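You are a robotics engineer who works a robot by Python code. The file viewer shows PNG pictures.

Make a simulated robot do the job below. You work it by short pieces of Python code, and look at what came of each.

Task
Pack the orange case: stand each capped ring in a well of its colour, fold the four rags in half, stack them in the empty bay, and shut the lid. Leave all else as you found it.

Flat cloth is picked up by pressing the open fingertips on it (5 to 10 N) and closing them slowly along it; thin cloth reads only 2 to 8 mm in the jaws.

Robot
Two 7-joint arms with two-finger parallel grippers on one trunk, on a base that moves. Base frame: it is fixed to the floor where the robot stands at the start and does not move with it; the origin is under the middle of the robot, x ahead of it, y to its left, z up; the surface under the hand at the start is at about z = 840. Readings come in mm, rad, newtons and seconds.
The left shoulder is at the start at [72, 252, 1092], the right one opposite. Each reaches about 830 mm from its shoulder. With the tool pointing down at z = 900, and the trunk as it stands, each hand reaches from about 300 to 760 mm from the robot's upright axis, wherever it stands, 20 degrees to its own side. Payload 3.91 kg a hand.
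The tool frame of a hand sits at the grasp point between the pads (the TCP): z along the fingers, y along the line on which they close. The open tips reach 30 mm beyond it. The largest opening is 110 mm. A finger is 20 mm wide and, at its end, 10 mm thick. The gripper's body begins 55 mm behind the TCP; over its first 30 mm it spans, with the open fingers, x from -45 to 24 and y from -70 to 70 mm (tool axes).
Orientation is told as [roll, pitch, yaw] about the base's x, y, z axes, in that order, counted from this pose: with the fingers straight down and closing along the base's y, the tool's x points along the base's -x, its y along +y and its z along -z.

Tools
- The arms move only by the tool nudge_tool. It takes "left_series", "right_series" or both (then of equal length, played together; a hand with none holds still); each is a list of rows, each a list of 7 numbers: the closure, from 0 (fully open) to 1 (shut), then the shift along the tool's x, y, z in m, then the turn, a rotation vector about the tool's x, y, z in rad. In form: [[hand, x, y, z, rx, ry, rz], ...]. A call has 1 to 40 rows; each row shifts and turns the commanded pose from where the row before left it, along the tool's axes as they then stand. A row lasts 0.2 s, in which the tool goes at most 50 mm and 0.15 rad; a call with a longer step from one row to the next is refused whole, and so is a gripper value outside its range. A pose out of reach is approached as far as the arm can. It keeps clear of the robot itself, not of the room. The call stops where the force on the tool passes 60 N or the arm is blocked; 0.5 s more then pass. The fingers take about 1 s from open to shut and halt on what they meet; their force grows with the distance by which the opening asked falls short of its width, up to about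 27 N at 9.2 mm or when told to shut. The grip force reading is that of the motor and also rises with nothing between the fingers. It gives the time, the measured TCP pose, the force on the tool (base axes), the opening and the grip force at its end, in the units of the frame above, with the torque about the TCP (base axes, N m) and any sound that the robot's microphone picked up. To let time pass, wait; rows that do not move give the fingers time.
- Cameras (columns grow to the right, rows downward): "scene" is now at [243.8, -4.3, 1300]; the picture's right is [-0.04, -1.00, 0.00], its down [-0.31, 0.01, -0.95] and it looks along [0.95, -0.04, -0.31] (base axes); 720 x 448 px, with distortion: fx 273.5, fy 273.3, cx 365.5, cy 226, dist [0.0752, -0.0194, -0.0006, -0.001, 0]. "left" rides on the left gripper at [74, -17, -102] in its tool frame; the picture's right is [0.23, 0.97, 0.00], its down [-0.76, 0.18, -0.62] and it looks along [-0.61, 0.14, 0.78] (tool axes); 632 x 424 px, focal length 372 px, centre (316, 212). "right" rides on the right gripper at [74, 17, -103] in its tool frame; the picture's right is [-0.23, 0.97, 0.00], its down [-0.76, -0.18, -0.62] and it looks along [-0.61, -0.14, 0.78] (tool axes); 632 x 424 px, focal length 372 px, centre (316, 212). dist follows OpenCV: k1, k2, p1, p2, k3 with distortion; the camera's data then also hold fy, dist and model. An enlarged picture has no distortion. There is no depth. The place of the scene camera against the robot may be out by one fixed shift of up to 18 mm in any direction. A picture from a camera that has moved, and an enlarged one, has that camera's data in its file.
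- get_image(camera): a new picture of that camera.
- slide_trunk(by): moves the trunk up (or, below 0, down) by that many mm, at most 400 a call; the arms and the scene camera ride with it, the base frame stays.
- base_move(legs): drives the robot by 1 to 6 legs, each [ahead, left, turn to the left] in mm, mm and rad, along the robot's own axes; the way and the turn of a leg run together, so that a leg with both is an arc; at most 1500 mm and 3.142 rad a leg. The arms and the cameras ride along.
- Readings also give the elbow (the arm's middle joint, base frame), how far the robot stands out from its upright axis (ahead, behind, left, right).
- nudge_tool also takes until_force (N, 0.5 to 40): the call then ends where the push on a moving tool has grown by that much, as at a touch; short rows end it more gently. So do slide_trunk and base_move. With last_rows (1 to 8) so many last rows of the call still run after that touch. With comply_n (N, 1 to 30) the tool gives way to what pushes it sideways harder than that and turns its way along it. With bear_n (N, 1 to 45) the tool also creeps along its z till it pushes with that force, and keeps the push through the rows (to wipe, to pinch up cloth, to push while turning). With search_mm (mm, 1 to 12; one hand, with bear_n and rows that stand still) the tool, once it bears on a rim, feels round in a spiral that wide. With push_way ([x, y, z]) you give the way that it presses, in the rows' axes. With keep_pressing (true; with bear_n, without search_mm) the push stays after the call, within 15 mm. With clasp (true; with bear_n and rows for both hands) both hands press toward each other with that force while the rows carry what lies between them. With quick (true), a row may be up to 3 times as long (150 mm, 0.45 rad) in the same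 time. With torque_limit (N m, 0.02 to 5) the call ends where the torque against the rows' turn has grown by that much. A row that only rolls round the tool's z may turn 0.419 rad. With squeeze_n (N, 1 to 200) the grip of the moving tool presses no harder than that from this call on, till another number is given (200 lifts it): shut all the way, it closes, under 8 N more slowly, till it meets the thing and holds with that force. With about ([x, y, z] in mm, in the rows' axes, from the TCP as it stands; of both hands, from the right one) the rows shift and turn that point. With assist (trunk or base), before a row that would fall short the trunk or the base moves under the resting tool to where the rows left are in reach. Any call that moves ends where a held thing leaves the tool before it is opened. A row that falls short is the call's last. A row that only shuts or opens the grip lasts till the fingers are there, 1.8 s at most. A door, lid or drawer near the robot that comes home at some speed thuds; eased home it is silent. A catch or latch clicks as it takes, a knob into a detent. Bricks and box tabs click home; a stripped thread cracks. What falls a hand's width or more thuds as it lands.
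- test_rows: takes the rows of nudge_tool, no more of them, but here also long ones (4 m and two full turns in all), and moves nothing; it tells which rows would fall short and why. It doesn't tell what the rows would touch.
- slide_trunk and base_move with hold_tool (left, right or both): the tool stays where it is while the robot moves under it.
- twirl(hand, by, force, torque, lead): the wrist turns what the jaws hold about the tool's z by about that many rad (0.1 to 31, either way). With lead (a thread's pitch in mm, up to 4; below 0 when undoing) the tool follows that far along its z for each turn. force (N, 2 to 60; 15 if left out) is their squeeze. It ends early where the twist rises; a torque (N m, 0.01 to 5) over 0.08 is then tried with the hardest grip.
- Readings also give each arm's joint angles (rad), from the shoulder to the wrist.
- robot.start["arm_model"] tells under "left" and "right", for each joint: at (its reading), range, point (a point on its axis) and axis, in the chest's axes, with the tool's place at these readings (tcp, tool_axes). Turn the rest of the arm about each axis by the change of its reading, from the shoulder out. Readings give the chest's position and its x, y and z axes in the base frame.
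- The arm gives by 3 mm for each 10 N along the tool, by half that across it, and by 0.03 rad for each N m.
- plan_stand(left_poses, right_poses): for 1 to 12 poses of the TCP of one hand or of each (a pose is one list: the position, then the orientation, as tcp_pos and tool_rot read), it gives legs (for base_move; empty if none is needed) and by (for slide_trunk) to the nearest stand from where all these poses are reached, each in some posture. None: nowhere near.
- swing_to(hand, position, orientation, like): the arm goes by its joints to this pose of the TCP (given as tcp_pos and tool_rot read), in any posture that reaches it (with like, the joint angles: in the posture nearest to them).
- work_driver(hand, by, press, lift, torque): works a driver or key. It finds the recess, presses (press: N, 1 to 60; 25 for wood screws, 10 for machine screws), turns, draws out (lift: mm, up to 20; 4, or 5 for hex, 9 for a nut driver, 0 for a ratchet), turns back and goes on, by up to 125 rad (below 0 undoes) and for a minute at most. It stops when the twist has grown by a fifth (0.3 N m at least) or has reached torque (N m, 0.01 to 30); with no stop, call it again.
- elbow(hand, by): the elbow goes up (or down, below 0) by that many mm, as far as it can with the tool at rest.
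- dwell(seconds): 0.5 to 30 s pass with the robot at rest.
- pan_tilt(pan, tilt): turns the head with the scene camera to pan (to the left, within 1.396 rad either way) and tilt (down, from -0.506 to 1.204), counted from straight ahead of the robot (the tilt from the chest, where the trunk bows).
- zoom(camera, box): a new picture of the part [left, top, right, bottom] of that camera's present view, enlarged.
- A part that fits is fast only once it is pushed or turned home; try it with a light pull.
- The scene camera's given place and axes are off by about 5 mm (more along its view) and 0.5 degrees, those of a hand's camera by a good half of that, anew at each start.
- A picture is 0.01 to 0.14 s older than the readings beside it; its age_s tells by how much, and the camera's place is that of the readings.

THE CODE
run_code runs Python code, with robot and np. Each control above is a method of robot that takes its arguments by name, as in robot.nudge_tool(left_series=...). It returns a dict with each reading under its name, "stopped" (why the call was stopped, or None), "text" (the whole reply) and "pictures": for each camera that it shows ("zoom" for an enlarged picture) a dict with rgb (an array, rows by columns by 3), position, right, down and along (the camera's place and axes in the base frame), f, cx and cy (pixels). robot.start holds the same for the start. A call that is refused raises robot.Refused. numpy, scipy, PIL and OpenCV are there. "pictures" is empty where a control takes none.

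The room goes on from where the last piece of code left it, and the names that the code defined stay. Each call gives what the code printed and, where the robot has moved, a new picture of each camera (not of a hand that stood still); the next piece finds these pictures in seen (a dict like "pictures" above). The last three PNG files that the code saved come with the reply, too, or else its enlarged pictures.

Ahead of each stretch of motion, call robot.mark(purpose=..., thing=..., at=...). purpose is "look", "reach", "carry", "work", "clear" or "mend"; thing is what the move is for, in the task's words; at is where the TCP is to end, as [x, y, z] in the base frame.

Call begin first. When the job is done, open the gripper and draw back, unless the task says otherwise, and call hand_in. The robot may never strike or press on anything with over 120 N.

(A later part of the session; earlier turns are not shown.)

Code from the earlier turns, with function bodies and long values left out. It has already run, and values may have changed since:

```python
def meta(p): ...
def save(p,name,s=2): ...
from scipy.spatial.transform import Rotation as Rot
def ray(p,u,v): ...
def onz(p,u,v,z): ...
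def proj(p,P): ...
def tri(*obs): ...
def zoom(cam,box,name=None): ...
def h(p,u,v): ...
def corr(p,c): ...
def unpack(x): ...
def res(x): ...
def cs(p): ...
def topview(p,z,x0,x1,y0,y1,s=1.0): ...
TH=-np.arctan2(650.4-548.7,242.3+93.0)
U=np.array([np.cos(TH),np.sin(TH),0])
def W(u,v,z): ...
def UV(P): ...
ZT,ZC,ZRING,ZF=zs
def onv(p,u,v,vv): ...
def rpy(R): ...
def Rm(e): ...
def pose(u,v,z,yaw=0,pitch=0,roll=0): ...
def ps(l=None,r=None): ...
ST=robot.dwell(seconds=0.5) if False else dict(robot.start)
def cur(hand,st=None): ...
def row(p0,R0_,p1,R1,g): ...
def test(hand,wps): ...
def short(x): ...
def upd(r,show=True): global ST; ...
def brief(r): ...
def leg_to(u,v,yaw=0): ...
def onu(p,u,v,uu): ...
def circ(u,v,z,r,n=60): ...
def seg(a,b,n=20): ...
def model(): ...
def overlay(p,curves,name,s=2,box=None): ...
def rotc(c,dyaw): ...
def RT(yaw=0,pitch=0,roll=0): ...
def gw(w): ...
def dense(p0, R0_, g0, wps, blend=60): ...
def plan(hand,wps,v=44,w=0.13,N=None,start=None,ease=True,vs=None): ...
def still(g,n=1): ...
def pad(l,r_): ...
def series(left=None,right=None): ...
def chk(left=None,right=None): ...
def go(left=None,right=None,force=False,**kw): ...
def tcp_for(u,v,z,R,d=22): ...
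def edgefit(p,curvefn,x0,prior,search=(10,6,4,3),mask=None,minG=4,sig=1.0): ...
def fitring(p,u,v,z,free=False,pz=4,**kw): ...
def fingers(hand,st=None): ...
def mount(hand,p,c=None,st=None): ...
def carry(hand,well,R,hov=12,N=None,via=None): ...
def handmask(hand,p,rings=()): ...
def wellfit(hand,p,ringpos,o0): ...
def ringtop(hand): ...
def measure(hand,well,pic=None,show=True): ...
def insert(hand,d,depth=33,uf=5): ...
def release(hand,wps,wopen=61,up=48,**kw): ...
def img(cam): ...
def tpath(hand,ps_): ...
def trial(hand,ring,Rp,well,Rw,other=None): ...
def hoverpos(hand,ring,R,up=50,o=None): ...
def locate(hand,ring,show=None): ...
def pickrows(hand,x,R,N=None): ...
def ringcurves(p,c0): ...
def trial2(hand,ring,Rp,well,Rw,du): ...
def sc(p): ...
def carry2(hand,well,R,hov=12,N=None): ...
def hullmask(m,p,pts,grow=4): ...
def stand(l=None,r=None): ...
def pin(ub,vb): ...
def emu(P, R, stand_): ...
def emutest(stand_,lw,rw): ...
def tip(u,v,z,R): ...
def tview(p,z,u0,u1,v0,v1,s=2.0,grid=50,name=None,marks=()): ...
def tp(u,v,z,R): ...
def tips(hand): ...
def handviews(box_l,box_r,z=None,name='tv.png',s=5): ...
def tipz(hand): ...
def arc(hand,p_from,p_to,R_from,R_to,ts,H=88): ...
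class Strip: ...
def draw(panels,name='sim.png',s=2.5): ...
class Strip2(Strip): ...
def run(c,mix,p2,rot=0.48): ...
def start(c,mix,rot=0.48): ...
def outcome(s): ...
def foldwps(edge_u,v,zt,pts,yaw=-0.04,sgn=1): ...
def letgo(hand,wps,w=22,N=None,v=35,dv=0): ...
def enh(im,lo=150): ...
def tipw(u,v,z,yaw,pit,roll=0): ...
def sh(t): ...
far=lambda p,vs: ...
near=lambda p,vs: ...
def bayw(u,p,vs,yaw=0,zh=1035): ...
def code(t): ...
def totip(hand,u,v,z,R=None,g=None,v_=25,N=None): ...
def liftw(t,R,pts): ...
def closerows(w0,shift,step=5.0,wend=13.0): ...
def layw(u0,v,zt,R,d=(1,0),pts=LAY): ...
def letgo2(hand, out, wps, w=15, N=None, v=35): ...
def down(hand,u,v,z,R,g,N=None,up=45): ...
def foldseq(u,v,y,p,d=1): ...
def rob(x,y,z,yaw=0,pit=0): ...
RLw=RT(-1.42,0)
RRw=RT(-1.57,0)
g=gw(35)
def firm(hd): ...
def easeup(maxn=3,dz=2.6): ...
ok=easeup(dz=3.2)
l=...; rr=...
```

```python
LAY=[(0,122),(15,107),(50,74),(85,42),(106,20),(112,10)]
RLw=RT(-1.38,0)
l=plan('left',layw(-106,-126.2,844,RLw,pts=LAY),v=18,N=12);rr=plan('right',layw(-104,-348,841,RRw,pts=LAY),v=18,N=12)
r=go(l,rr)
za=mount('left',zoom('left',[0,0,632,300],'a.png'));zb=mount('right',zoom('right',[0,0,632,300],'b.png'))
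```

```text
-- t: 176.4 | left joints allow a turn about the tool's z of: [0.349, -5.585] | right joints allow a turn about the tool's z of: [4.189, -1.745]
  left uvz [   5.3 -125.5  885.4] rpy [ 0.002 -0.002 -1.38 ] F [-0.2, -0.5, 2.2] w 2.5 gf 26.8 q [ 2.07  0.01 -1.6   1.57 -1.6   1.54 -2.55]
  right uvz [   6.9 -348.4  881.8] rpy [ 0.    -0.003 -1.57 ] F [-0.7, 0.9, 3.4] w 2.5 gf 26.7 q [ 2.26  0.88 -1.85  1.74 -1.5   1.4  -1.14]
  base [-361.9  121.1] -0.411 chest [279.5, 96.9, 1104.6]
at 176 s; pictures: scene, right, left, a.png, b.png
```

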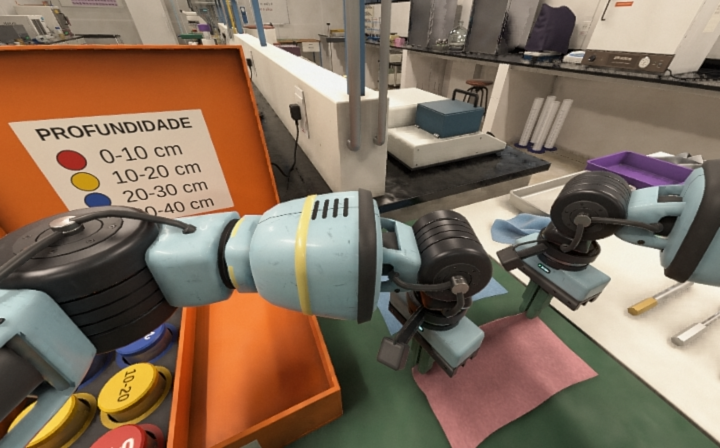

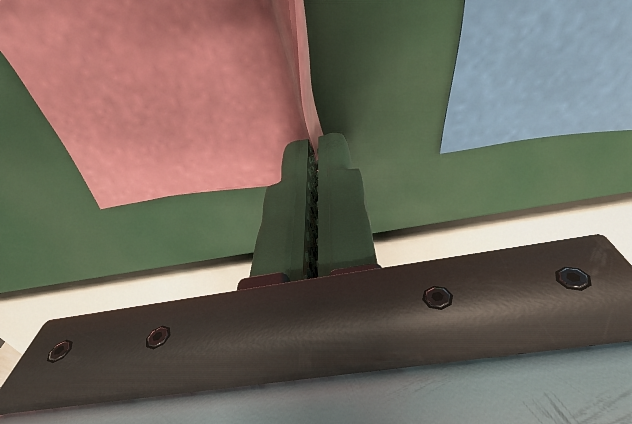

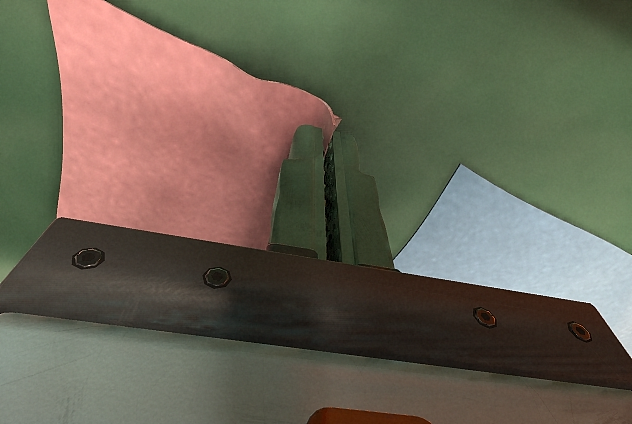

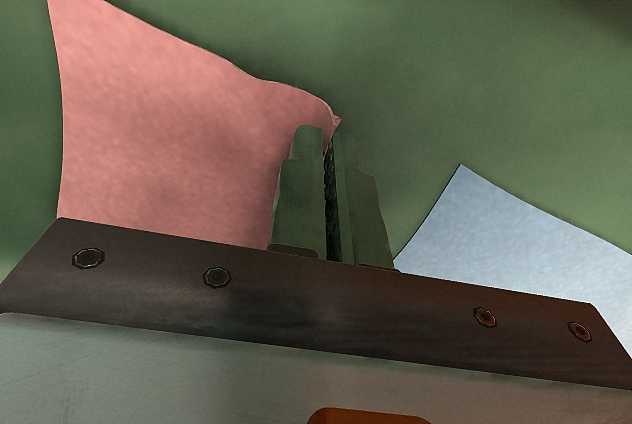

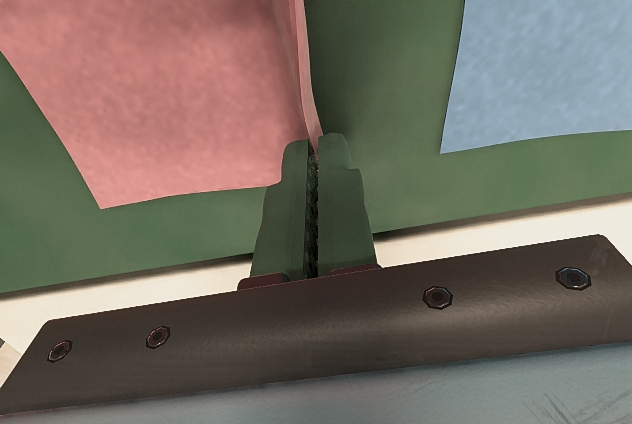

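```python
RLw=RT(-1.2,-0.13);RRw=RT(-1.6,-0.1)
l=letgo2('left',U,[(tp(100,-130,915,RT(-1.28,-0.07)),RT(-1.28,-0.07),gw(35),60),(tp(197,-137,885,RLw),RLw,None)],N=9)
rr=letgo2('right',U,[(tp(95,-354,912,RRw),RRw,gw(35),60),(tp(187,-361,882,RRw),RRw,None)],N=9)
robot.mark(purpose="reach",thing="blue rag: ends of its middle line",at=list(tp(197,-137,846,RLw)))
r=go(l,rr)
handviews((40,345,-240,-60),(40,345,-420,-280),z=843,s=3,name='hv.png')
Z=sc(zoom('scene',[380,280,640,448],'z.png'))
```

```text
-- t: 179.1 | left joints allow a turn about the tool's z of: [0.0, -5.934] | right joints allow a turn about the tool's z of: [4.538, -1.396]
  left uvz [ 196.2 -134.3  912.8] rpy [-0.002 -0.119 -1.204] F [0.0, 0.2, -0.1] w 35.2 gf 0.1 q [ 2.09  0.06 -1.53  1.05 -1.62  1.48 -2.95]
  right uvz [ 187.5 -358.1  909.1] rpy [-0.005 -0.093 -1.598] F [-0.2, 0.3, 0.3] w 35.2 gf 0.0 q [ 2.18  0.26 -1.81  0.71 -1.44  1.51 -1.51]
  base [-361.8  121.1] -0.411 chest [280.1, 96.1, 1103.5]
at 179 s; pictures: scene, right, left, hv.png, z.png
```

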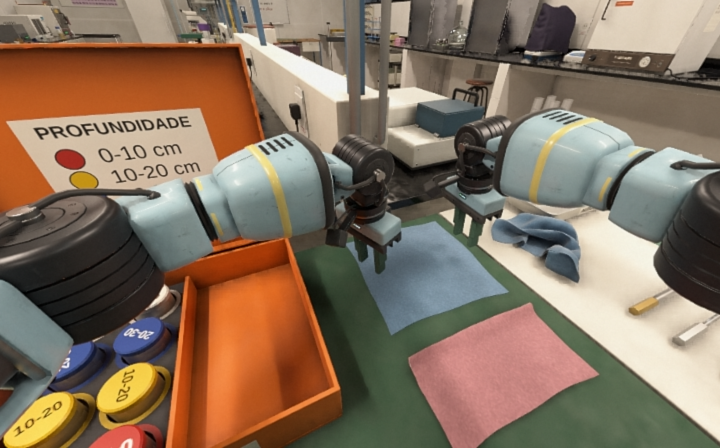

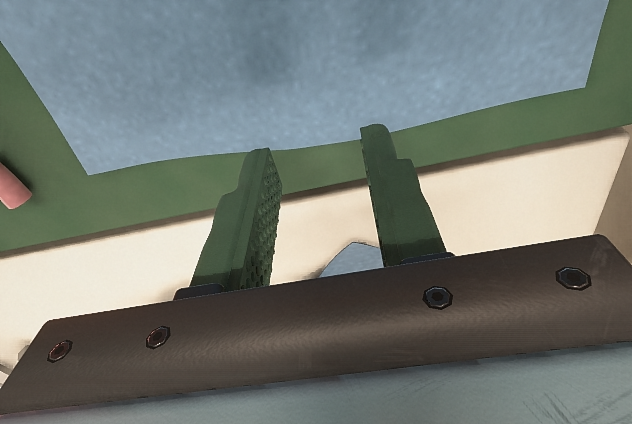

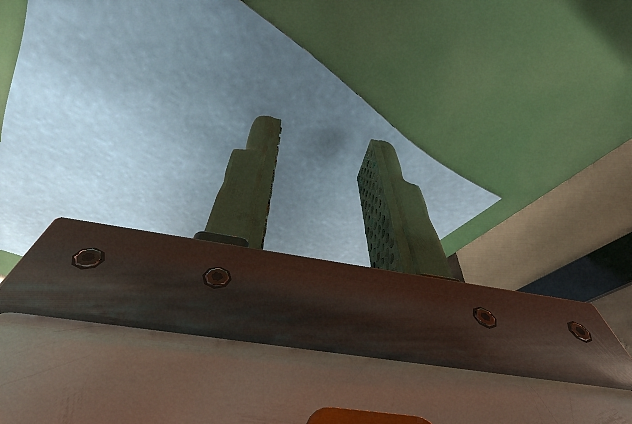

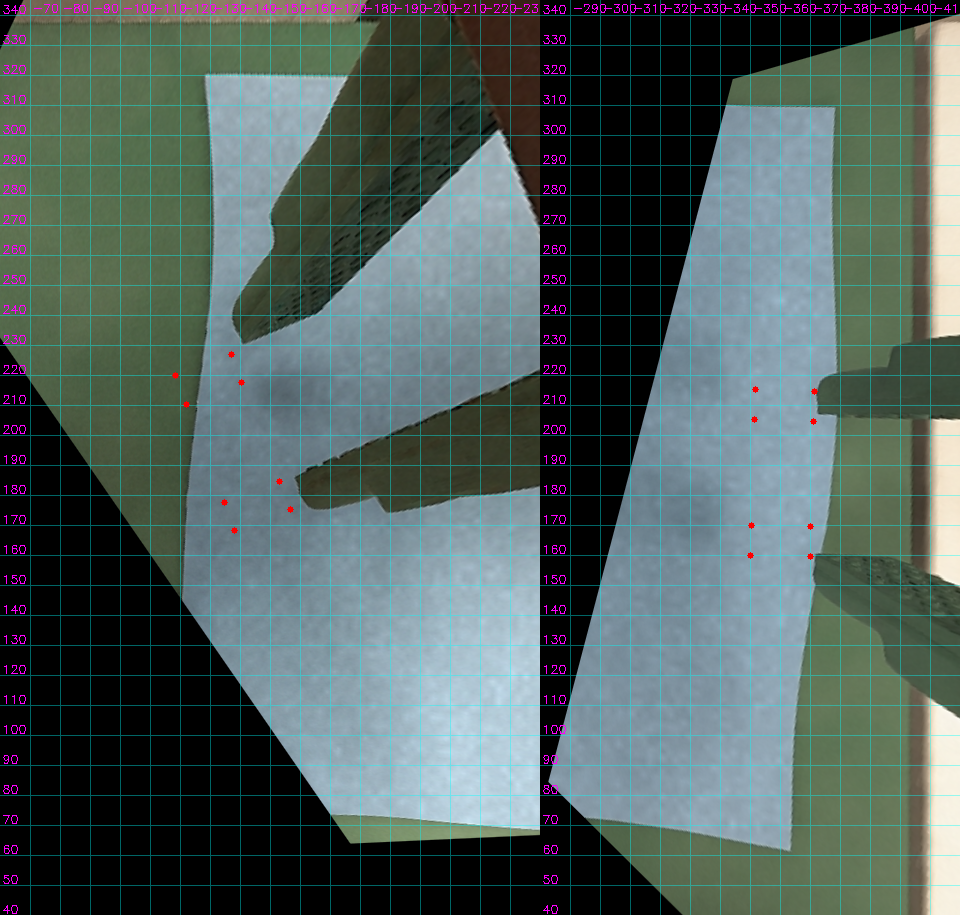

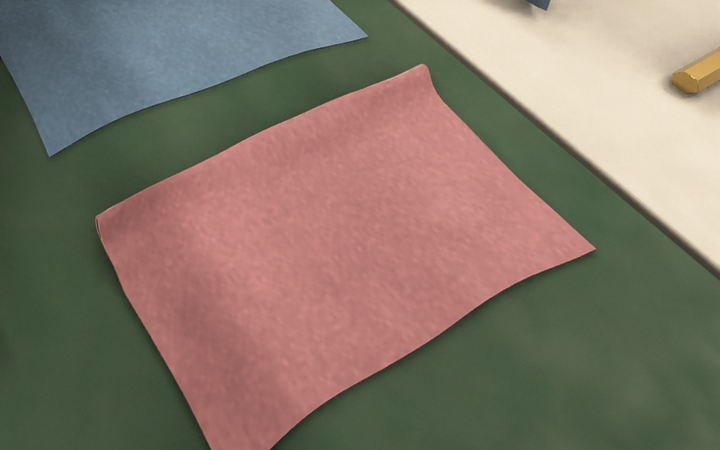

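```python
RLw=RT(-1.22,-0.1);RRw=RT(-1.6,-0.08)
l=plan('left',[(tp(196,-144,852,RLw),RLw,None)],v=20,N=3);rr=plan('right',[(tp(186,-364,849,RRw),RRw,None)],v=20,N=3)
r=go(l,rr)
robot.mark(purpose="work",thing="blue rag: fold in half",at=list(tp(92,-140,852,RLw)))
g=gw(35)
r=go(still(g,4)+closerows(35,0),still(g,4)+closerows(35,0),bear_n=5.5)
print(tipz('left'),tipz('right'))
ok=easeup(dz=3.2);print(ok)
tl,tr=tipz('left'),tipz('right')
if ok:
    RLw=RT(-1.15,-0.15);RRw=RT(-1.6,-0.15)
    l=plan('left',[(tp(198,tl[1]+3,844+143,RLw),RLw,None)],v=22,N=8);rr=plan('right',[(tp(191,tr[1]+3,841+143,RRw),RRw,None)],v=22,N=8)
    r=go(l,rr)
    Z=sc(zoom('scene',[330,180,560,340],'z.png'))
```

```text
-- t: 180.0 | left joints allow a turn about the tool's z of: [0.0, -5.934] | right joints allow a turn about the tool's z of: [4.538, -1.396]
  left uvz [ 194.9 -140.8  882.2] rpy [ 0.    -0.108 -1.212] F [0.2, 0.3, 0.1] w 35.2 gf 0.0 q [ 2.05  0.03 -1.56  1.   -1.64  1.45 -2.97]
  right uvz [ 186.2 -360.5  879.3] rpy [-0.002 -0.087 -1.598] F [-0.2, 0.1, 0.3] w 35.2 gf 0.0 q [ 2.14  0.27 -1.81  0.71 -1.46  1.46 -1.51]
  base [-361.8  121.1] -0.411 chest [280.2, 96.2, 1103.5]
-- t: 188.2 | left_mean force: [0.51, -0.08, 5.14] | right_mean force: [-0.78, 1.69, 5.11] | left joints allow a turn about the tool's z of: [0.0, -5.934] | right joints allow a turn about the tool's z of: [4.538, -1.396]
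  left uvz [ 195.3 -141.7  877.8] rpy [ 0.    -0.108 -1.212] F [0.9, -1.2, 4.7] w 4.5 gf 2.9 q [ 2.04  0.02 -1.56  0.98 -1.64  1.44 -2.98]
  right uvz [ 186.  -361.2  874.1] rpy [ 0.002 -0.082 -1.601] F [-1.0, 2.8, 6.3] w 2.5 gf 26.9 q [ 2.13  0.26 -1.81  0.7  -1.46  1.45 -1.52]
  base [-361.8  121.1] -0.411 chest [279.5, 97.0, 1103.5]
[ 196.5 -144.7  848. ] [ 186.  -363.6  844.2]
-- t: 189.1 | left_mean force: [-0.61, -1.74, 0.15] | right_mean force: [-1.12, 3.06, 5.69] | left joints allow a turn about the tool's z of: [0.0, -5.934]
  left uvz [ 195.1 -141.5  878.2] rpy [-0.002 -0.11  -1.212] F [-0.7, -1.2, 0.6] w 2.2 gf 26.7 q [ 2.04  0.02 -1.56  0.99 -1.64  1.44 -2.97]
  right uvz [ 186.  -361.2  874.1] rpy [ 0.    -0.082 -1.601] F [-0.9, 2.7, 5.2] w 2.5 gf 27.1 q [ 2.13  0.26 -1.81  0.7  -1.46  1.45 -1.52]
  base [-361.8  121.1] -0.411 chest [279.6, 96.6, 1103.4]
True
-- t: 191.1 | left joints allow a turn about the tool's z of: [0.0, -5.934] | right joints allow a turn about the tool's z of: [4.538, -1.396]
  left uvz [ 195.9 -138.2 1016.6] rpy [ 0.008 -0.145 -1.156] F [-0.4, -0.9, -0.4] w 2.2 gf 27.0 q [ 2.25  0.03 -1.45  0.99 -1.55  1.61 -2.92]
  right uvz [ 190.6 -356.7 1011.6] rpy [ 0.002 -0.148 -1.603] F [0.4, 1.2, 0.1] w 2.5 gf 27.2 q [ 2.33  0.2  -1.78  0.62 -1.46  1.66 -1.56]
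  base [-361.8  121.1] -0.411 chest [279.7, 96.1, 1103.3]
at 191 s; pictures: scene, right, left, z.png
```

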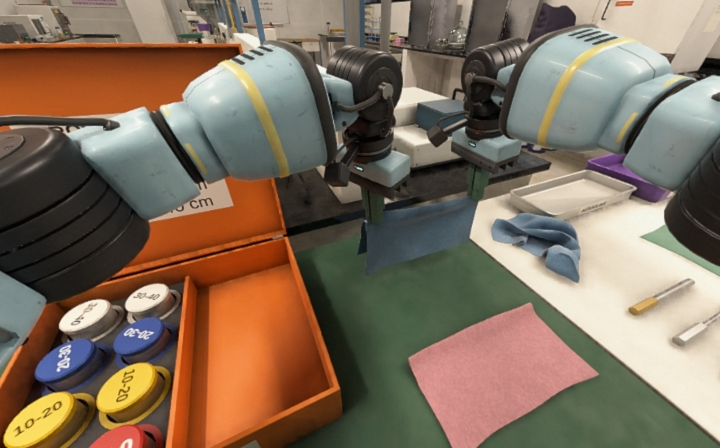

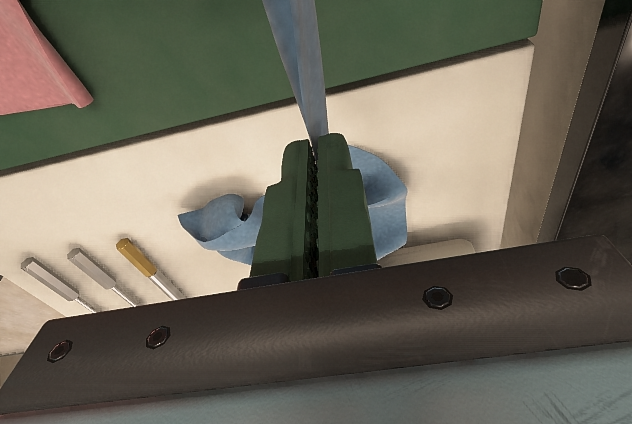

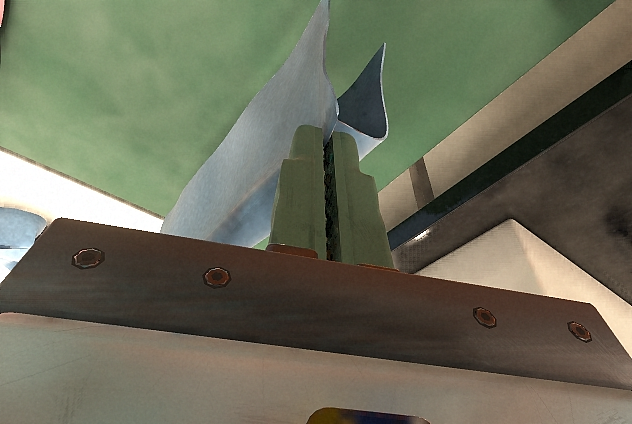

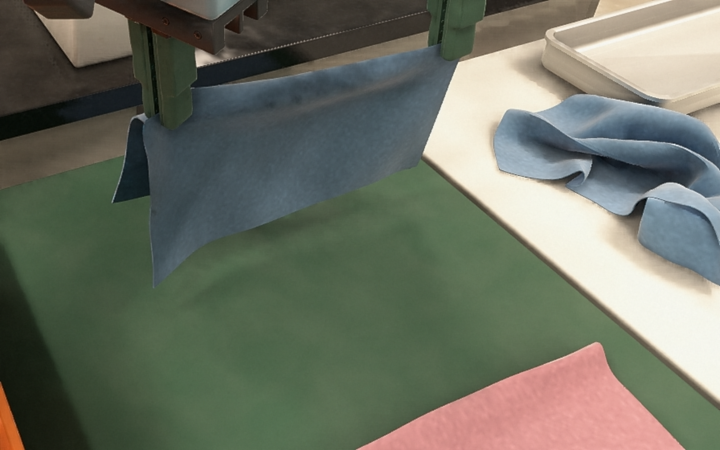

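```python
yl=[-1.15,-1.2,-1.3,-1.4,-1.47,-1.5]
wl=[(tp(203-x,-141.5+0.03*x,845.5+hh,RT(y,-0.12)),RT(y,-0.12),None,12) for (x,hh),y in zip(LAY,yl)]
wr=[(tp(198-x,-360.3+0.03*x,842.5+hh,RT(-1.6,-0.12)),RT(-1.6,-0.12),None,12) for (x,hh) in LAY]
l=plan('left',wl,v=18,N=12);rr=plan('right',wr,v=18,N=12)
print(chk(l,rr))
r=go(l,rr)
Z=sc(zoom('scene',[330,230,560,390],'z.png'))
```

```text
every row is in reach
-- t: 195.7 | left joints allow a turn about the tool's z of: [0.0, -5.934] | right joints allow a turn about the tool's z of: [4.189, -1.745]
  left uvz [  90.8 -134.7  886. ] rpy [ 0.    -0.122 -1.497] F [0.6, -0.4, 3.4] w 2.2 gf 27.7 q [ 2.04  0.1  -1.56  1.43 -1.66  1.45 -2.9 ]
  right uvz [  86.1 -353.5  882.8] rpy [ 0.    -0.122 -1.601] F [0.4, 1.7, 0.7] w 2.5 gf 27.1 q [ 2.24  0.64 -1.86  1.43 -1.54  1.43 -1.17]
  base [-361.8  121.1] -0.411 chest [279.7, 96.4, 1103.6]
at 196 s; pictures: scene, right, left, z.png
```

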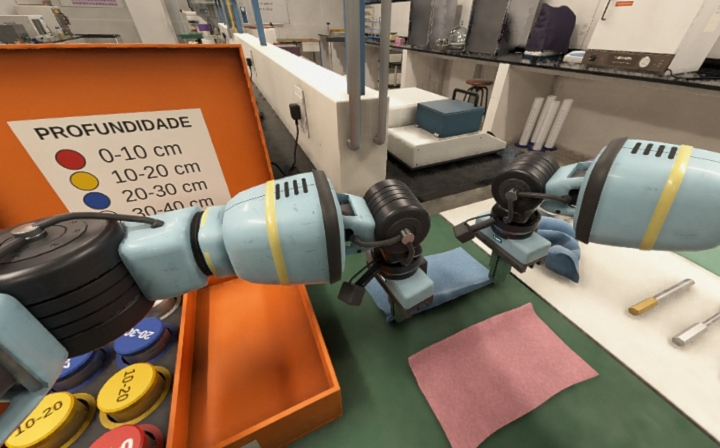

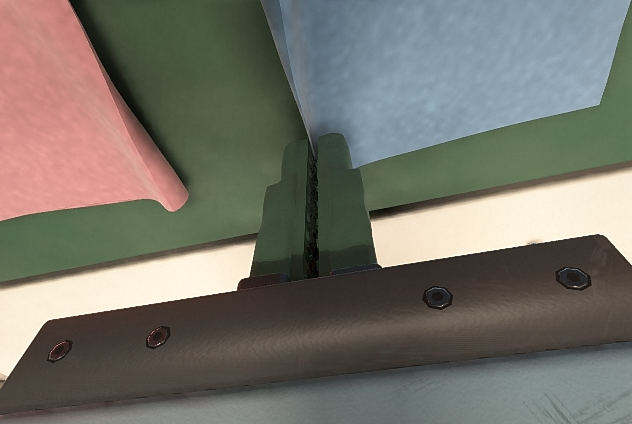

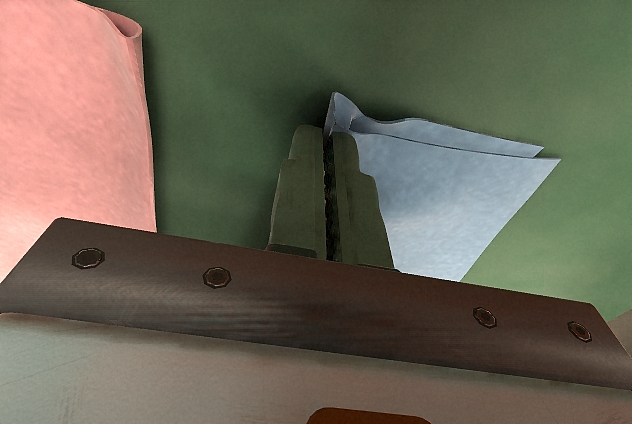

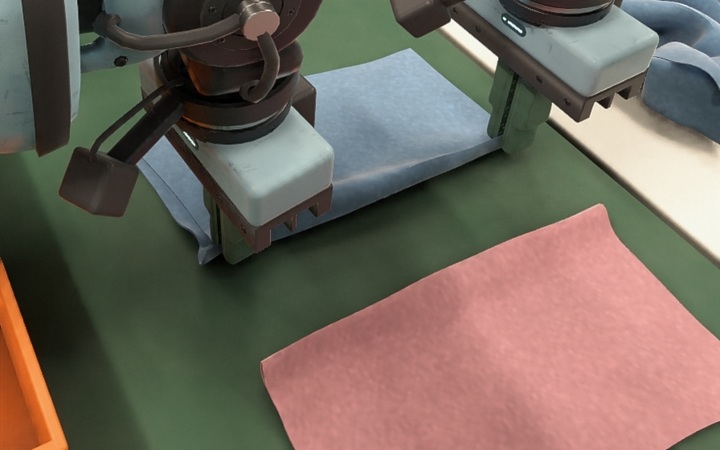

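```python
RLw=RT(-1.55,-0.05);RRw=RT(-1.57,-0.1)
l=letgo2('left',-U,[(tp(50,-132,895,RLw),RLw,gw(28),25),(tp(10,-127,880,RLw),RLw,None)],N=5)
rr=letgo2('right',-U,[(tp(48,-351,892,RRw),RRw,gw(28),25),(tp(10,-347,877,RRw),RRw,None)],N=5)
robot.mark(purpose="reach",thing="folded pink rag",at=list(tp(10,-127,850,RLw)))
r=go(l,rr)
za=mount('left',zoom('left',[180,0,460,190],'a.png'));zb=mount('right',zoom('right',[180,20,460,210],'b.png'))
handviews((-125,60,-180,-90),(-125,60,-390,-300),z=850,s=5,name='hv.png')
```

```text
-- t: 197.4 | left joints allow a turn about the tool's z of: [0.175, -5.76] | right joints allow a turn about the tool's z of: [4.014, -1.92]
  left uvz [   9.5 -125.2  909.7] rpy [-0.005 -0.054 -1.551] F [0.1, -0.3, 0.0] w 28.2 gf 0.0 q [ 2.09  0.04 -1.54  1.61 -1.6   1.55 -2.72]
  right uvz [   9.8 -344.3  905.7] rpy [ 0.002 -0.107 -1.568] F [0.0, 0.0, 0.2] w 28.2 gf 0.1 q [ 2.31  0.86 -1.84  1.79 -1.56  1.48 -1.07]
  base [-361.8  121.1] -0.411 chest [279.7, 96.1, 1103.5]
at 197 s; pictures: scene, right, left, a.png, b.png, hv.png
```

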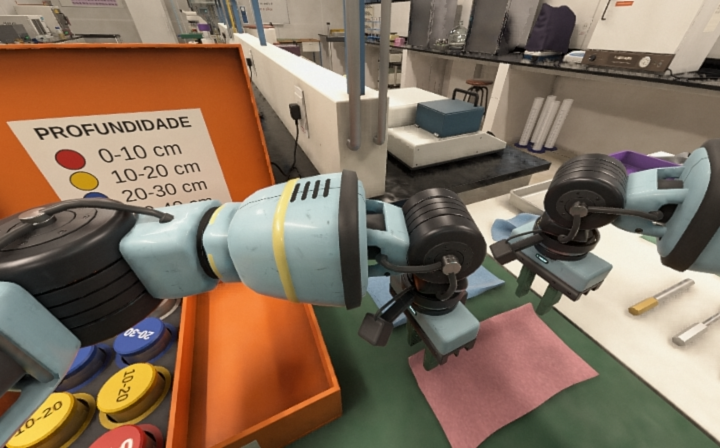

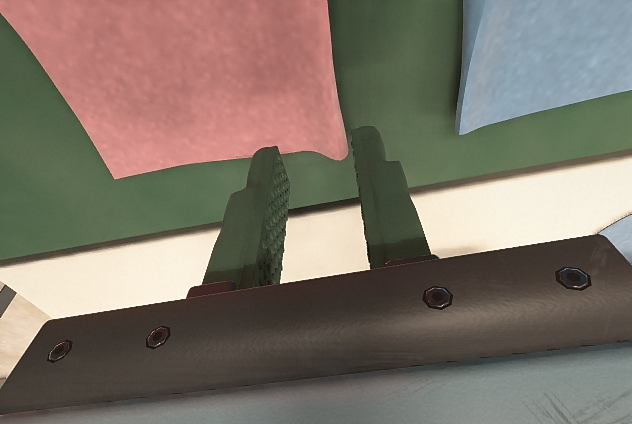

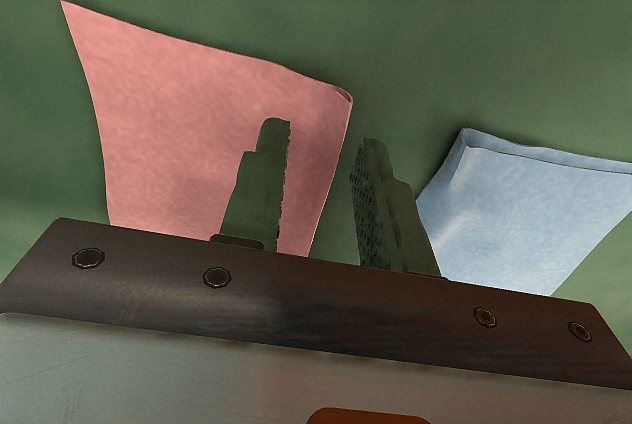

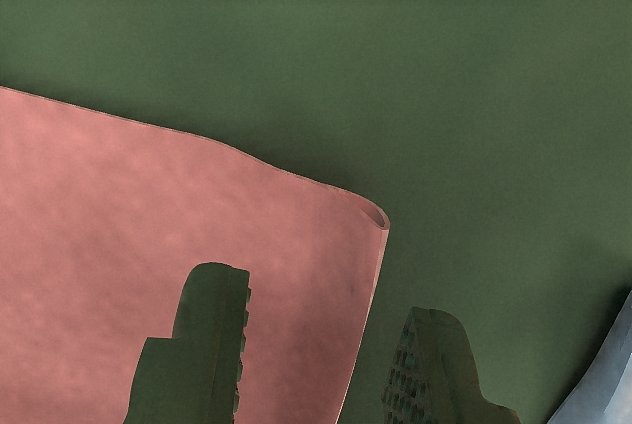

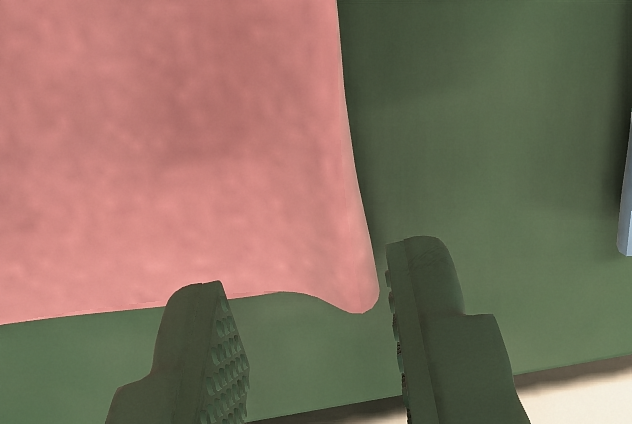

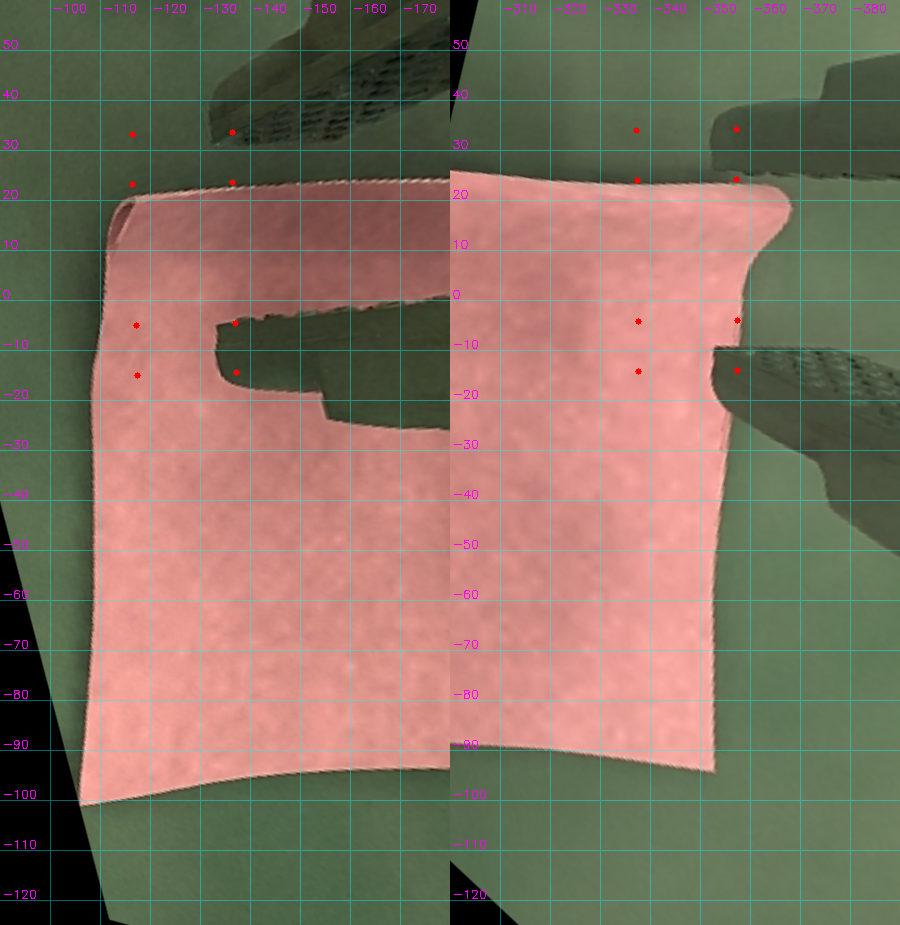

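```python
l=plan('left',[(tp(14,-127,866,RLw),RLw,None,5),(tp(14,-127,854,RLw),RLw,None)],v=15,N=3);rr=plan('right',[(tp(15,-345,863,RRw),RRw,None,5),(tp(15,-345,851,RRw),RRw,None)],v=15,N=3)
r=go(l,rr)
g=gw(28)
r=go(still(g,4)+closerows(28,-12.5),still(g,4)+closerows(28,-12.5),bear_n=4)
print(tipz('left'),tipz('right'))
ok=easeup(dz=2.6);print(ok)
za=zoom('left',[240,60,420,190],'a.png');zb=zoom('right',[240,60,420,190],'b.png')
```

```text
-- t: 198.5 | left joints allow a turn about the tool's z of: [0.175, -5.76] | right joints allow a turn about the tool's z of: [4.014, -1.92]
  left uvz [  14.8 -125.2  883.8] rpy [-0.004 -0.045 -1.551] F [0.0, -0.1, 0.1] w 28.2 gf 0.1 q [ 2.05  0.04 -1.58  1.59 -1.64  1.52 -2.73]
  right uvz [  15.1 -342.   880.6] rpy [-0.003 -0.094 -1.568] F [-0.1, 0.1, 0.3] w 28.2 gf 0.1 q [ 2.27  0.83 -1.88  1.76 -1.57  1.42 -1.07]
  base [-361.8  121.1] -0.411 chest [279.8, 96.1, 1103.7]
-- t: 200.9 | left_mean force: [2.63, -0.87, 4.07] | right_mean force: [2.76, -0.95, 4.23] | left joints allow a turn about the tool's z of: [0.175, -5.76] | right joints allow a turn about the tool's z of: [4.014, -1.92]
  left uvz [   2.5 -126.1  877.2] rpy [ 0.004 -0.047 -1.549] F [1.2, -0.4, 5.3] w 2.2 gf 26.7 q [ 2.04  0.03 -1.59  1.61 -1.65  1.51 -2.69]
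  right uvz [   4.  -342.5  873.7] rpy [ 0.005 -0.092 -1.57 ] F [2.7, -0.6, 3.5] w 4.2 gf 4.0 q [ 2.26  0.87 -1.88  1.81 -1.59  1.4  -1.05]
  base [-361.8  121.1] -0.411 chest [279.9, 96.4, 1103.7]
[   2.7 -127.5  847.2] [   4.1 -345.2  843.8]
-- t: 201.8 | left_mean force: [1.69, -0.6, 4.27] | right_mean force: [0.15, 0.06, 0.37] | right joints allow a turn about the tool's z of: [4.014, -1.92]
  left uvz [   2.5 -126.1  877.3] rpy [ 0.004 -0.047 -1.549] F [1.6, -0.7, 4.2] w 2.2 gf 26.7 q [ 2.04  0.03 -1.59  1.61 -1.65  1.51 -2.69]
  right uvz [   2.7 -342.3  874.4] rpy [-0.002 -0.101 -1.57 ] F [0.0, 0.0, 0.4] w 2.2 gf 26.8 q [ 2.27  0.86 -1.89  1.81 -1.6   1.42 -1.05]
  base [-361.8  121.1] -0.411 chest [279.8, 96.3, 1103.7]
True
at 202 s; pictures: scene, right, left, a.png, b.png
```

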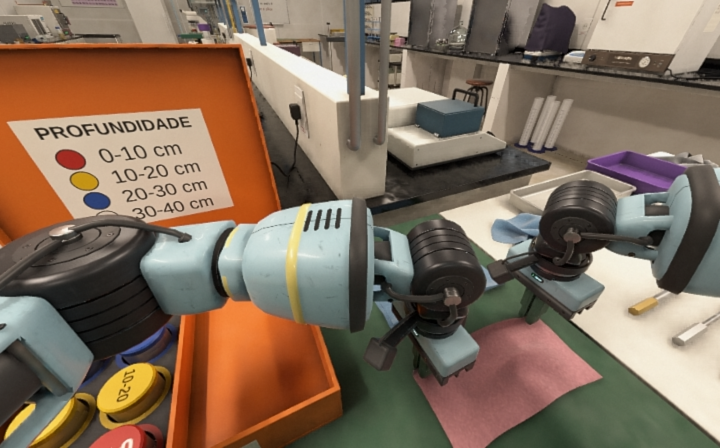

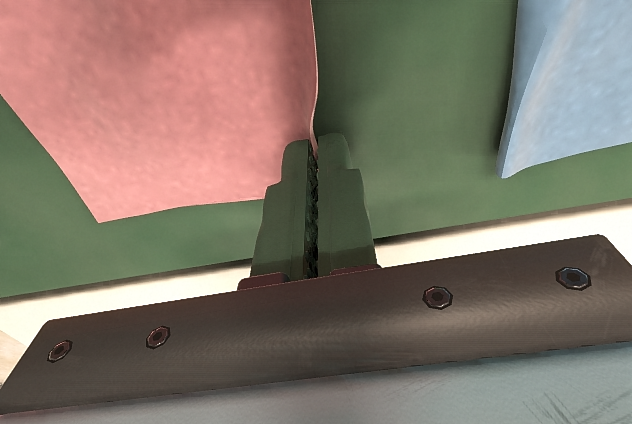

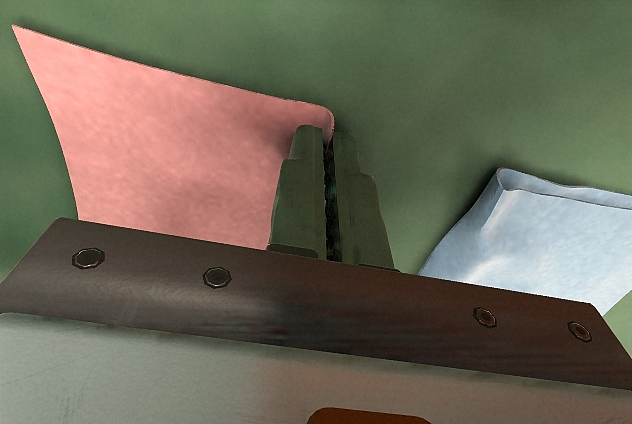

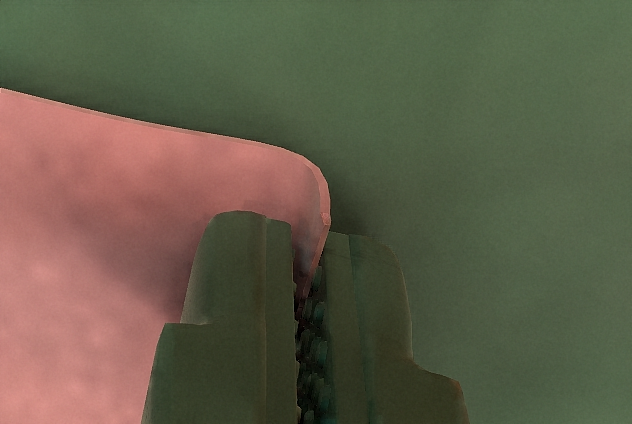

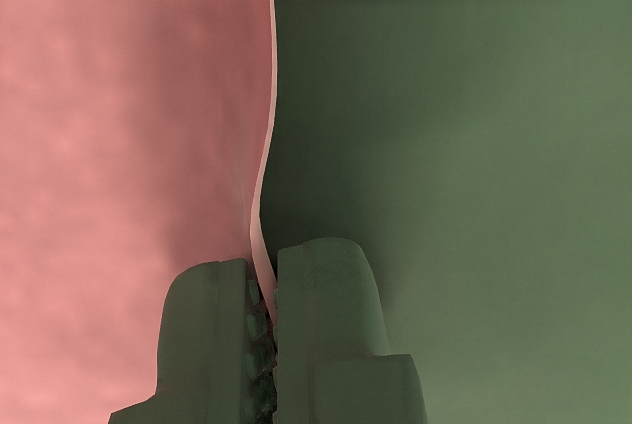

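```python
def hstate(hand):
    t=tipz(hand);e=np.array(ST[hand+'_tool_rot']);return np.r_[t,e[2]-TH,e[1],e[0]]
def pairrows(keys,v=38,w=0.125,D=None,blend=0.35):
    # keys: list of (cu,cv,z,phi,(yawL,yawR),(pitL,pitR),(dzL,dzR)); phi: direction from the left tip to the right tip
    a,b=hstate('left'),hstate('right');c=(a+b)/2;D0=np.linalg.norm((b-a)[:2]);D=D0 if D is None else D
    K=[np.r_[c[:3],np.arctan2(b[1]-a[1],b[0]-a[0]),a[3],b[3],a[4],b[4],a[2]-c[2],b[2]-c[2],D0]]
    for k in keys: K.append(np.r_[k[:4],k[4],k[5],k[6] if len(k)>6 else (1.5,-1.5),D])
    K=np.array(K)
    for i in range(1,len(K)): K[i,3]+=2*np.pi*np.round((K[i-1,3]-K[i,3])/(2*np.pi))
    n=len(K)-1;ts=np.linspace(0,n,n*100+1);X=np.stack([np.interp(ts,range(n+1),K[:,j]) for j in range(K.shape[1])],1)
    for i in range(1,n):
        m=(ts>=i-blend)&(ts<=i+blend);s=((ts[m]-i+blend)/(2*blend))[:,None]
        X[m]=(1-s)**2*(K[i]+(K[i-1]-K[i])*blend)+2*s*(1-s)*K[i]+s*s*(K[i]+(K[i+1]-K[i])*blend)
    def poses(x):
        out=[]
        for j,sg in((0,-1),(1,1)):
            R=RT(x[4+j],x[6+j]);out.append((tp(x[0]+sg*x[10]/2*np.cos(x[3]),x[1]+sg*x[10]/2*np.sin(x[3]),x[2]+x[8+j],R),R))
        return out
    PP=[poses(x) for x in X];c_=np.zeros(len(X)-1)
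    for j in(0,1):
        P_=np.array([p[j][0] for p in PP]);R_=Rot.from_matrix([p[j][1] for p in PP])
        c_=np.maximum(c_,np.maximum(np.linalg.norm(np.diff(P_,axis=0),axis=1)/v,(R_[:-1].inv()*R_[1:]).magnitude()/w))
    c_=np.r_[0,np.cumsum(c_+1e-9)];m=3
    def prof(n): s=np.ones(n);s[0]=.45;s[-1]=.35;s[1]=min(s[1],.8);s[-2]=min(s[-2],.7);return s
    while c_[-1]/prof(m).sum()>1: m+=1
    s=np.cumsum(prof(m));idx=np.interp(s/s[-1]*c_[-1],c_,np.arange(len(c_)))
    Xs=np.stack([np.interp(idx,range(len(X)),X[:,j]) for j in range(X.shape[1])],1);rows=[[],[]];pv=[cur('left'),cur('right')]
    for x in Xs:
        for j,pz in enumerate(poses(x)): rows[j].append(row(*pv[j],*pz,1.0));pv[j]=pz
    return rows
def tostand(u,v,stand_):
    # the point that a drive from the present stand to stand_ carries to (u,v), and the turn of the drive
    P,_=emu(W(u,v,0),np.eye(3),stand_);return UV(P)[:2],TH+stand_[2]-ST['robot x, y, heading'][2]
SB=(-400,150,-0.07)
c_,dth=tostand(155,28,SB);print(c_,dth)
keys=[(-15,-236,900,-np.pi/2,(-1.52,-1.55),(-0.05,-0.1)),(-5,-232,975,-np.pi/2+0.15,(-1.38,-1.4),(-0.08,-0.12)),(c_[0]-40,c_[1]-20,1035,-0.45-dth,(-0.45-dth,-0.45-dth),(-0.13,-0.25)),(c_[0],c_[1],1038,-dth,(-dth,-dth),(-0.15,-0.3))]
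l,rr=pairrows(keys,D=216);print(len(l),chk(l,rr))
def laybay(u,v0,sg,p,zf,L=104): return [tipw(u,v0,1038,0,p),tipw(u,v0,zf+L+10,0,p),tipw(u,v0+sg*L/2,zf+L/2+10,0,p),tipw(u,v0+sg*(L+15),zf+8,0,p),tipw(u,v0+sg*(L+15),zf+120,0,p)]
for st in(SB,(-405,150,-0.07),(-395,150,-0.07),(-400,145,-0.04),(-400,155,-0.1)):
    print(st,code(emutest(st,laybay(47,28,1,-0.15,847),laybay(263,28,1,-0.3,847))),code(emutest(st,laybay(47,150,-1,-0.15,850),laybay(263,150,-1,-0.3,850))))
```

```text
[ 120.6 -179.3] 0.34050885273435233
14 every row is in reach
(-400, 150, -0.07) ok ok
(-405, 150, -0.07) ok ok
(-395, 150, -0.07) ok ok
(-400, 145, -0.04) ok ok
(-400, 155, -0.1) ok r2:body6
at 202 s; pictures: scene
```

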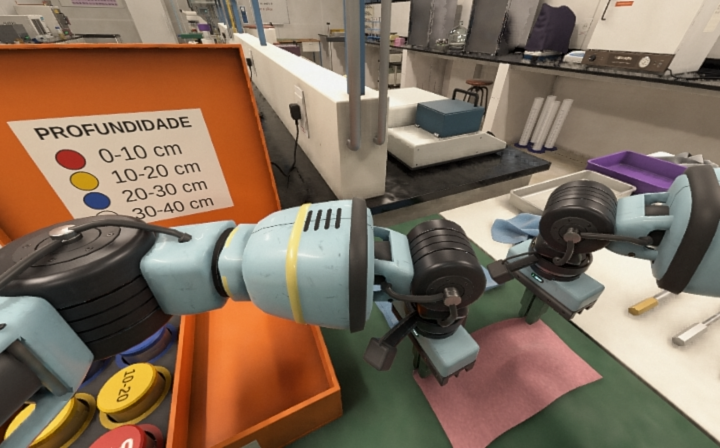

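```python
SB=(-400,148,-0.055)
c_,dth=tostand(153,32,SB)
keys=[(-15,-236,900,-np.pi/2,(-1.52,-1.55),(-0.05,-0.1)),(-5,-232,975,-np.pi/2+0.15,(-1.38,-1.4),(-0.08,-0.12)),(c_[0]-40,c_[1]-20,1035,-0.45-dth,(-0.45-dth,-0.45-dth),(-0.13,-0.25)),(c_[0],c_[1],1040,-dth,(-dth,-dth),(-0.15,-0.3))]
l,rr=pairrows(keys,D=216,v=32,w=0.11)
robot.mark(purpose="carry",thing="folded pink rag into the empty bay",at=list(W(47,130,885)))
r=go(l,rr)
assert firm('left') and firm('right')
```

```text
-- t: 205.7 | left joints allow a turn about the tool's z of: [1.396, -1.745] | right joints allow a turn about the tool's z of: [5.411, -0.524]
  left uvz [  10.9 -141.2 1070.3] rpy [ 0.002 -0.15  -0.361] F [-0.1, -0.1, 0.1] w 2.2 gf 26.8 q [ 2.4  -0.05 -1.41  1.45 -1.43  1.74 -1.56]
  right uvz [ 209.9 -216.2 1068.3] rpy [ 0.002 -0.298 -0.357] F [-0.2, -0.3, 0.2] w 2.2 gf 27.4 q [ 2.43  0.23 -1.66  1.08 -1.49  1.5  -2.34]
  base [-361.8  121.1] -0.411 chest [279.8, 96.1, 1103.7]
at 206 s; pictures: scene, right, left
```

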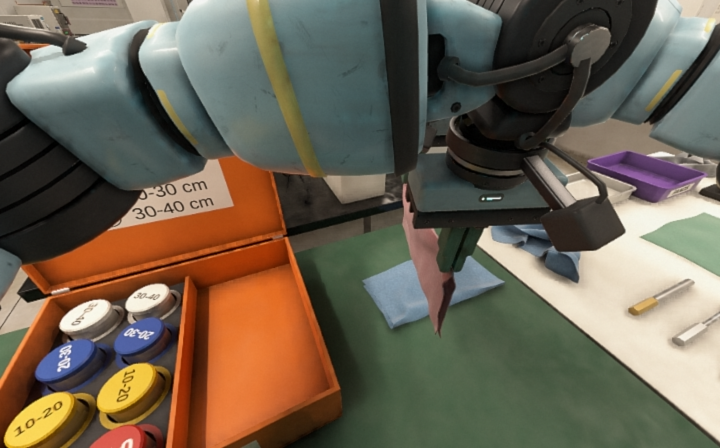

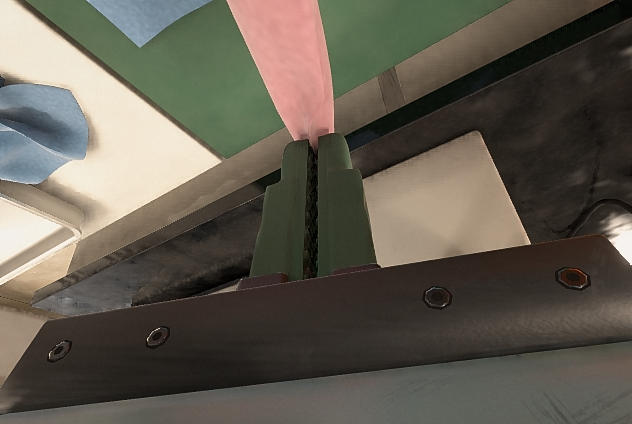

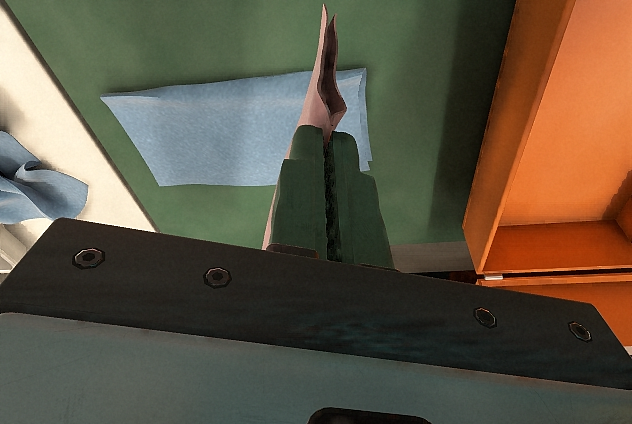

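```python
X,e=tri((sc(seen['scene']),439,337),(mount('left',seen['left']),324,4));print(UV(X),e)
assert X[2]>922
BLUE_S=sc(seen['scene'])
r=upd(robot.base_move(legs=[leg_to(*SB)]))
print(tipz('left'),tipz('right'))
```

```text
[  -1.5 -141.2  927.1] [1.5, 1.5]
-- t: 207.5
  left uvz [  42.4   30.7 1069.3] rpy [ 0.002 -0.148 -0.008] F [0.2, -0.2, -0.2] w 2.2 gf 27.3 q [ 2.4  -0.05 -1.41  1.45 -1.43  1.74 -1.57]
  right uvz [ 255.1   29.2 1067.4] rpy [ 0.002 -0.297 -0.004] F [0.0, -0.1, 0.2] w 2.2 gf 26.9 q [ 2.43  0.23 -1.66  1.09 -1.49  1.5  -2.34]
  base [-402.   153.1] -0.054 chest [261.4, 148.8, 1103.6]
[  46.8   30.8 1039.6] [ 263.9   29.2 1038.7]
at 208 s; pictures: scene, right, left
```

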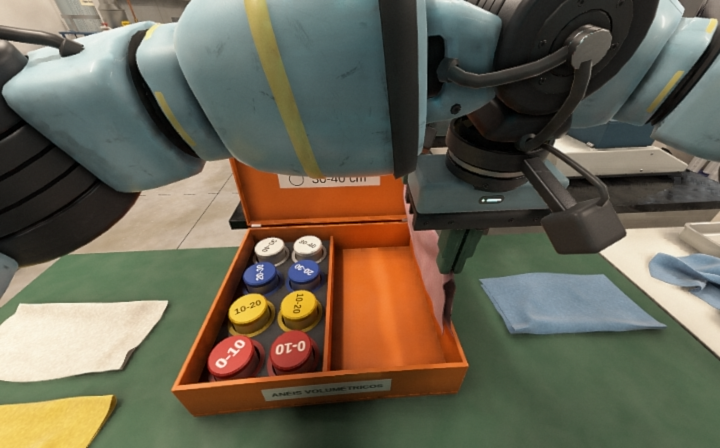

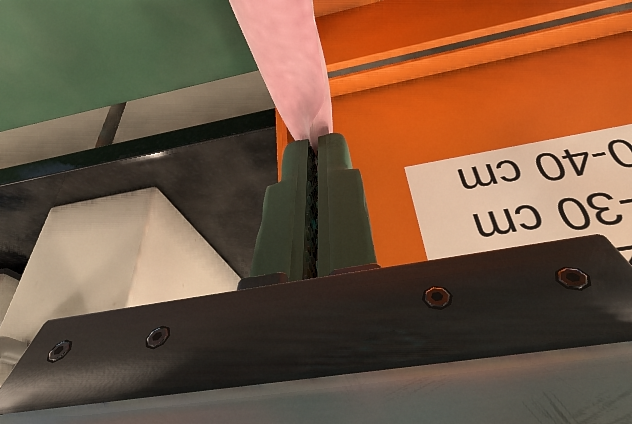

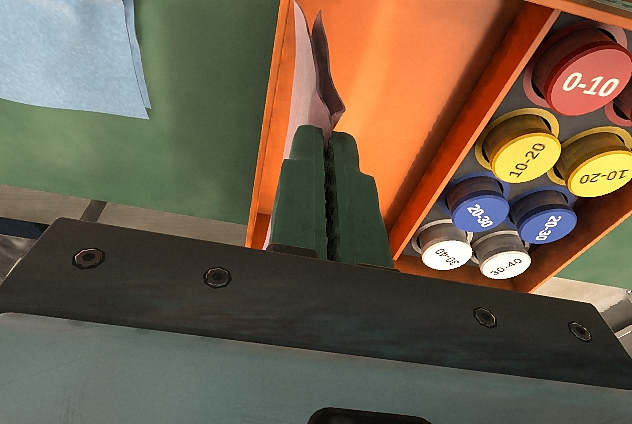

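```python
pl_=mount('left',img('left'));s_=sc(img('scene'))
overlay(pl_,[seg((5,5,ZC),(307,5,ZC)),seg((31,30,927),(280,30,927)),seg((5,175.5,886),(307,175.5,886))],'a.png')
Z=sc(zoom('scene',[370,180,520,380]));overlay(Z,[seg((5,5,ZC),(307,5,ZC)),seg((31,30,927),(280,30,927))],'b.png')
```

```text
at 210 s; pictures: a.png, b.png
```

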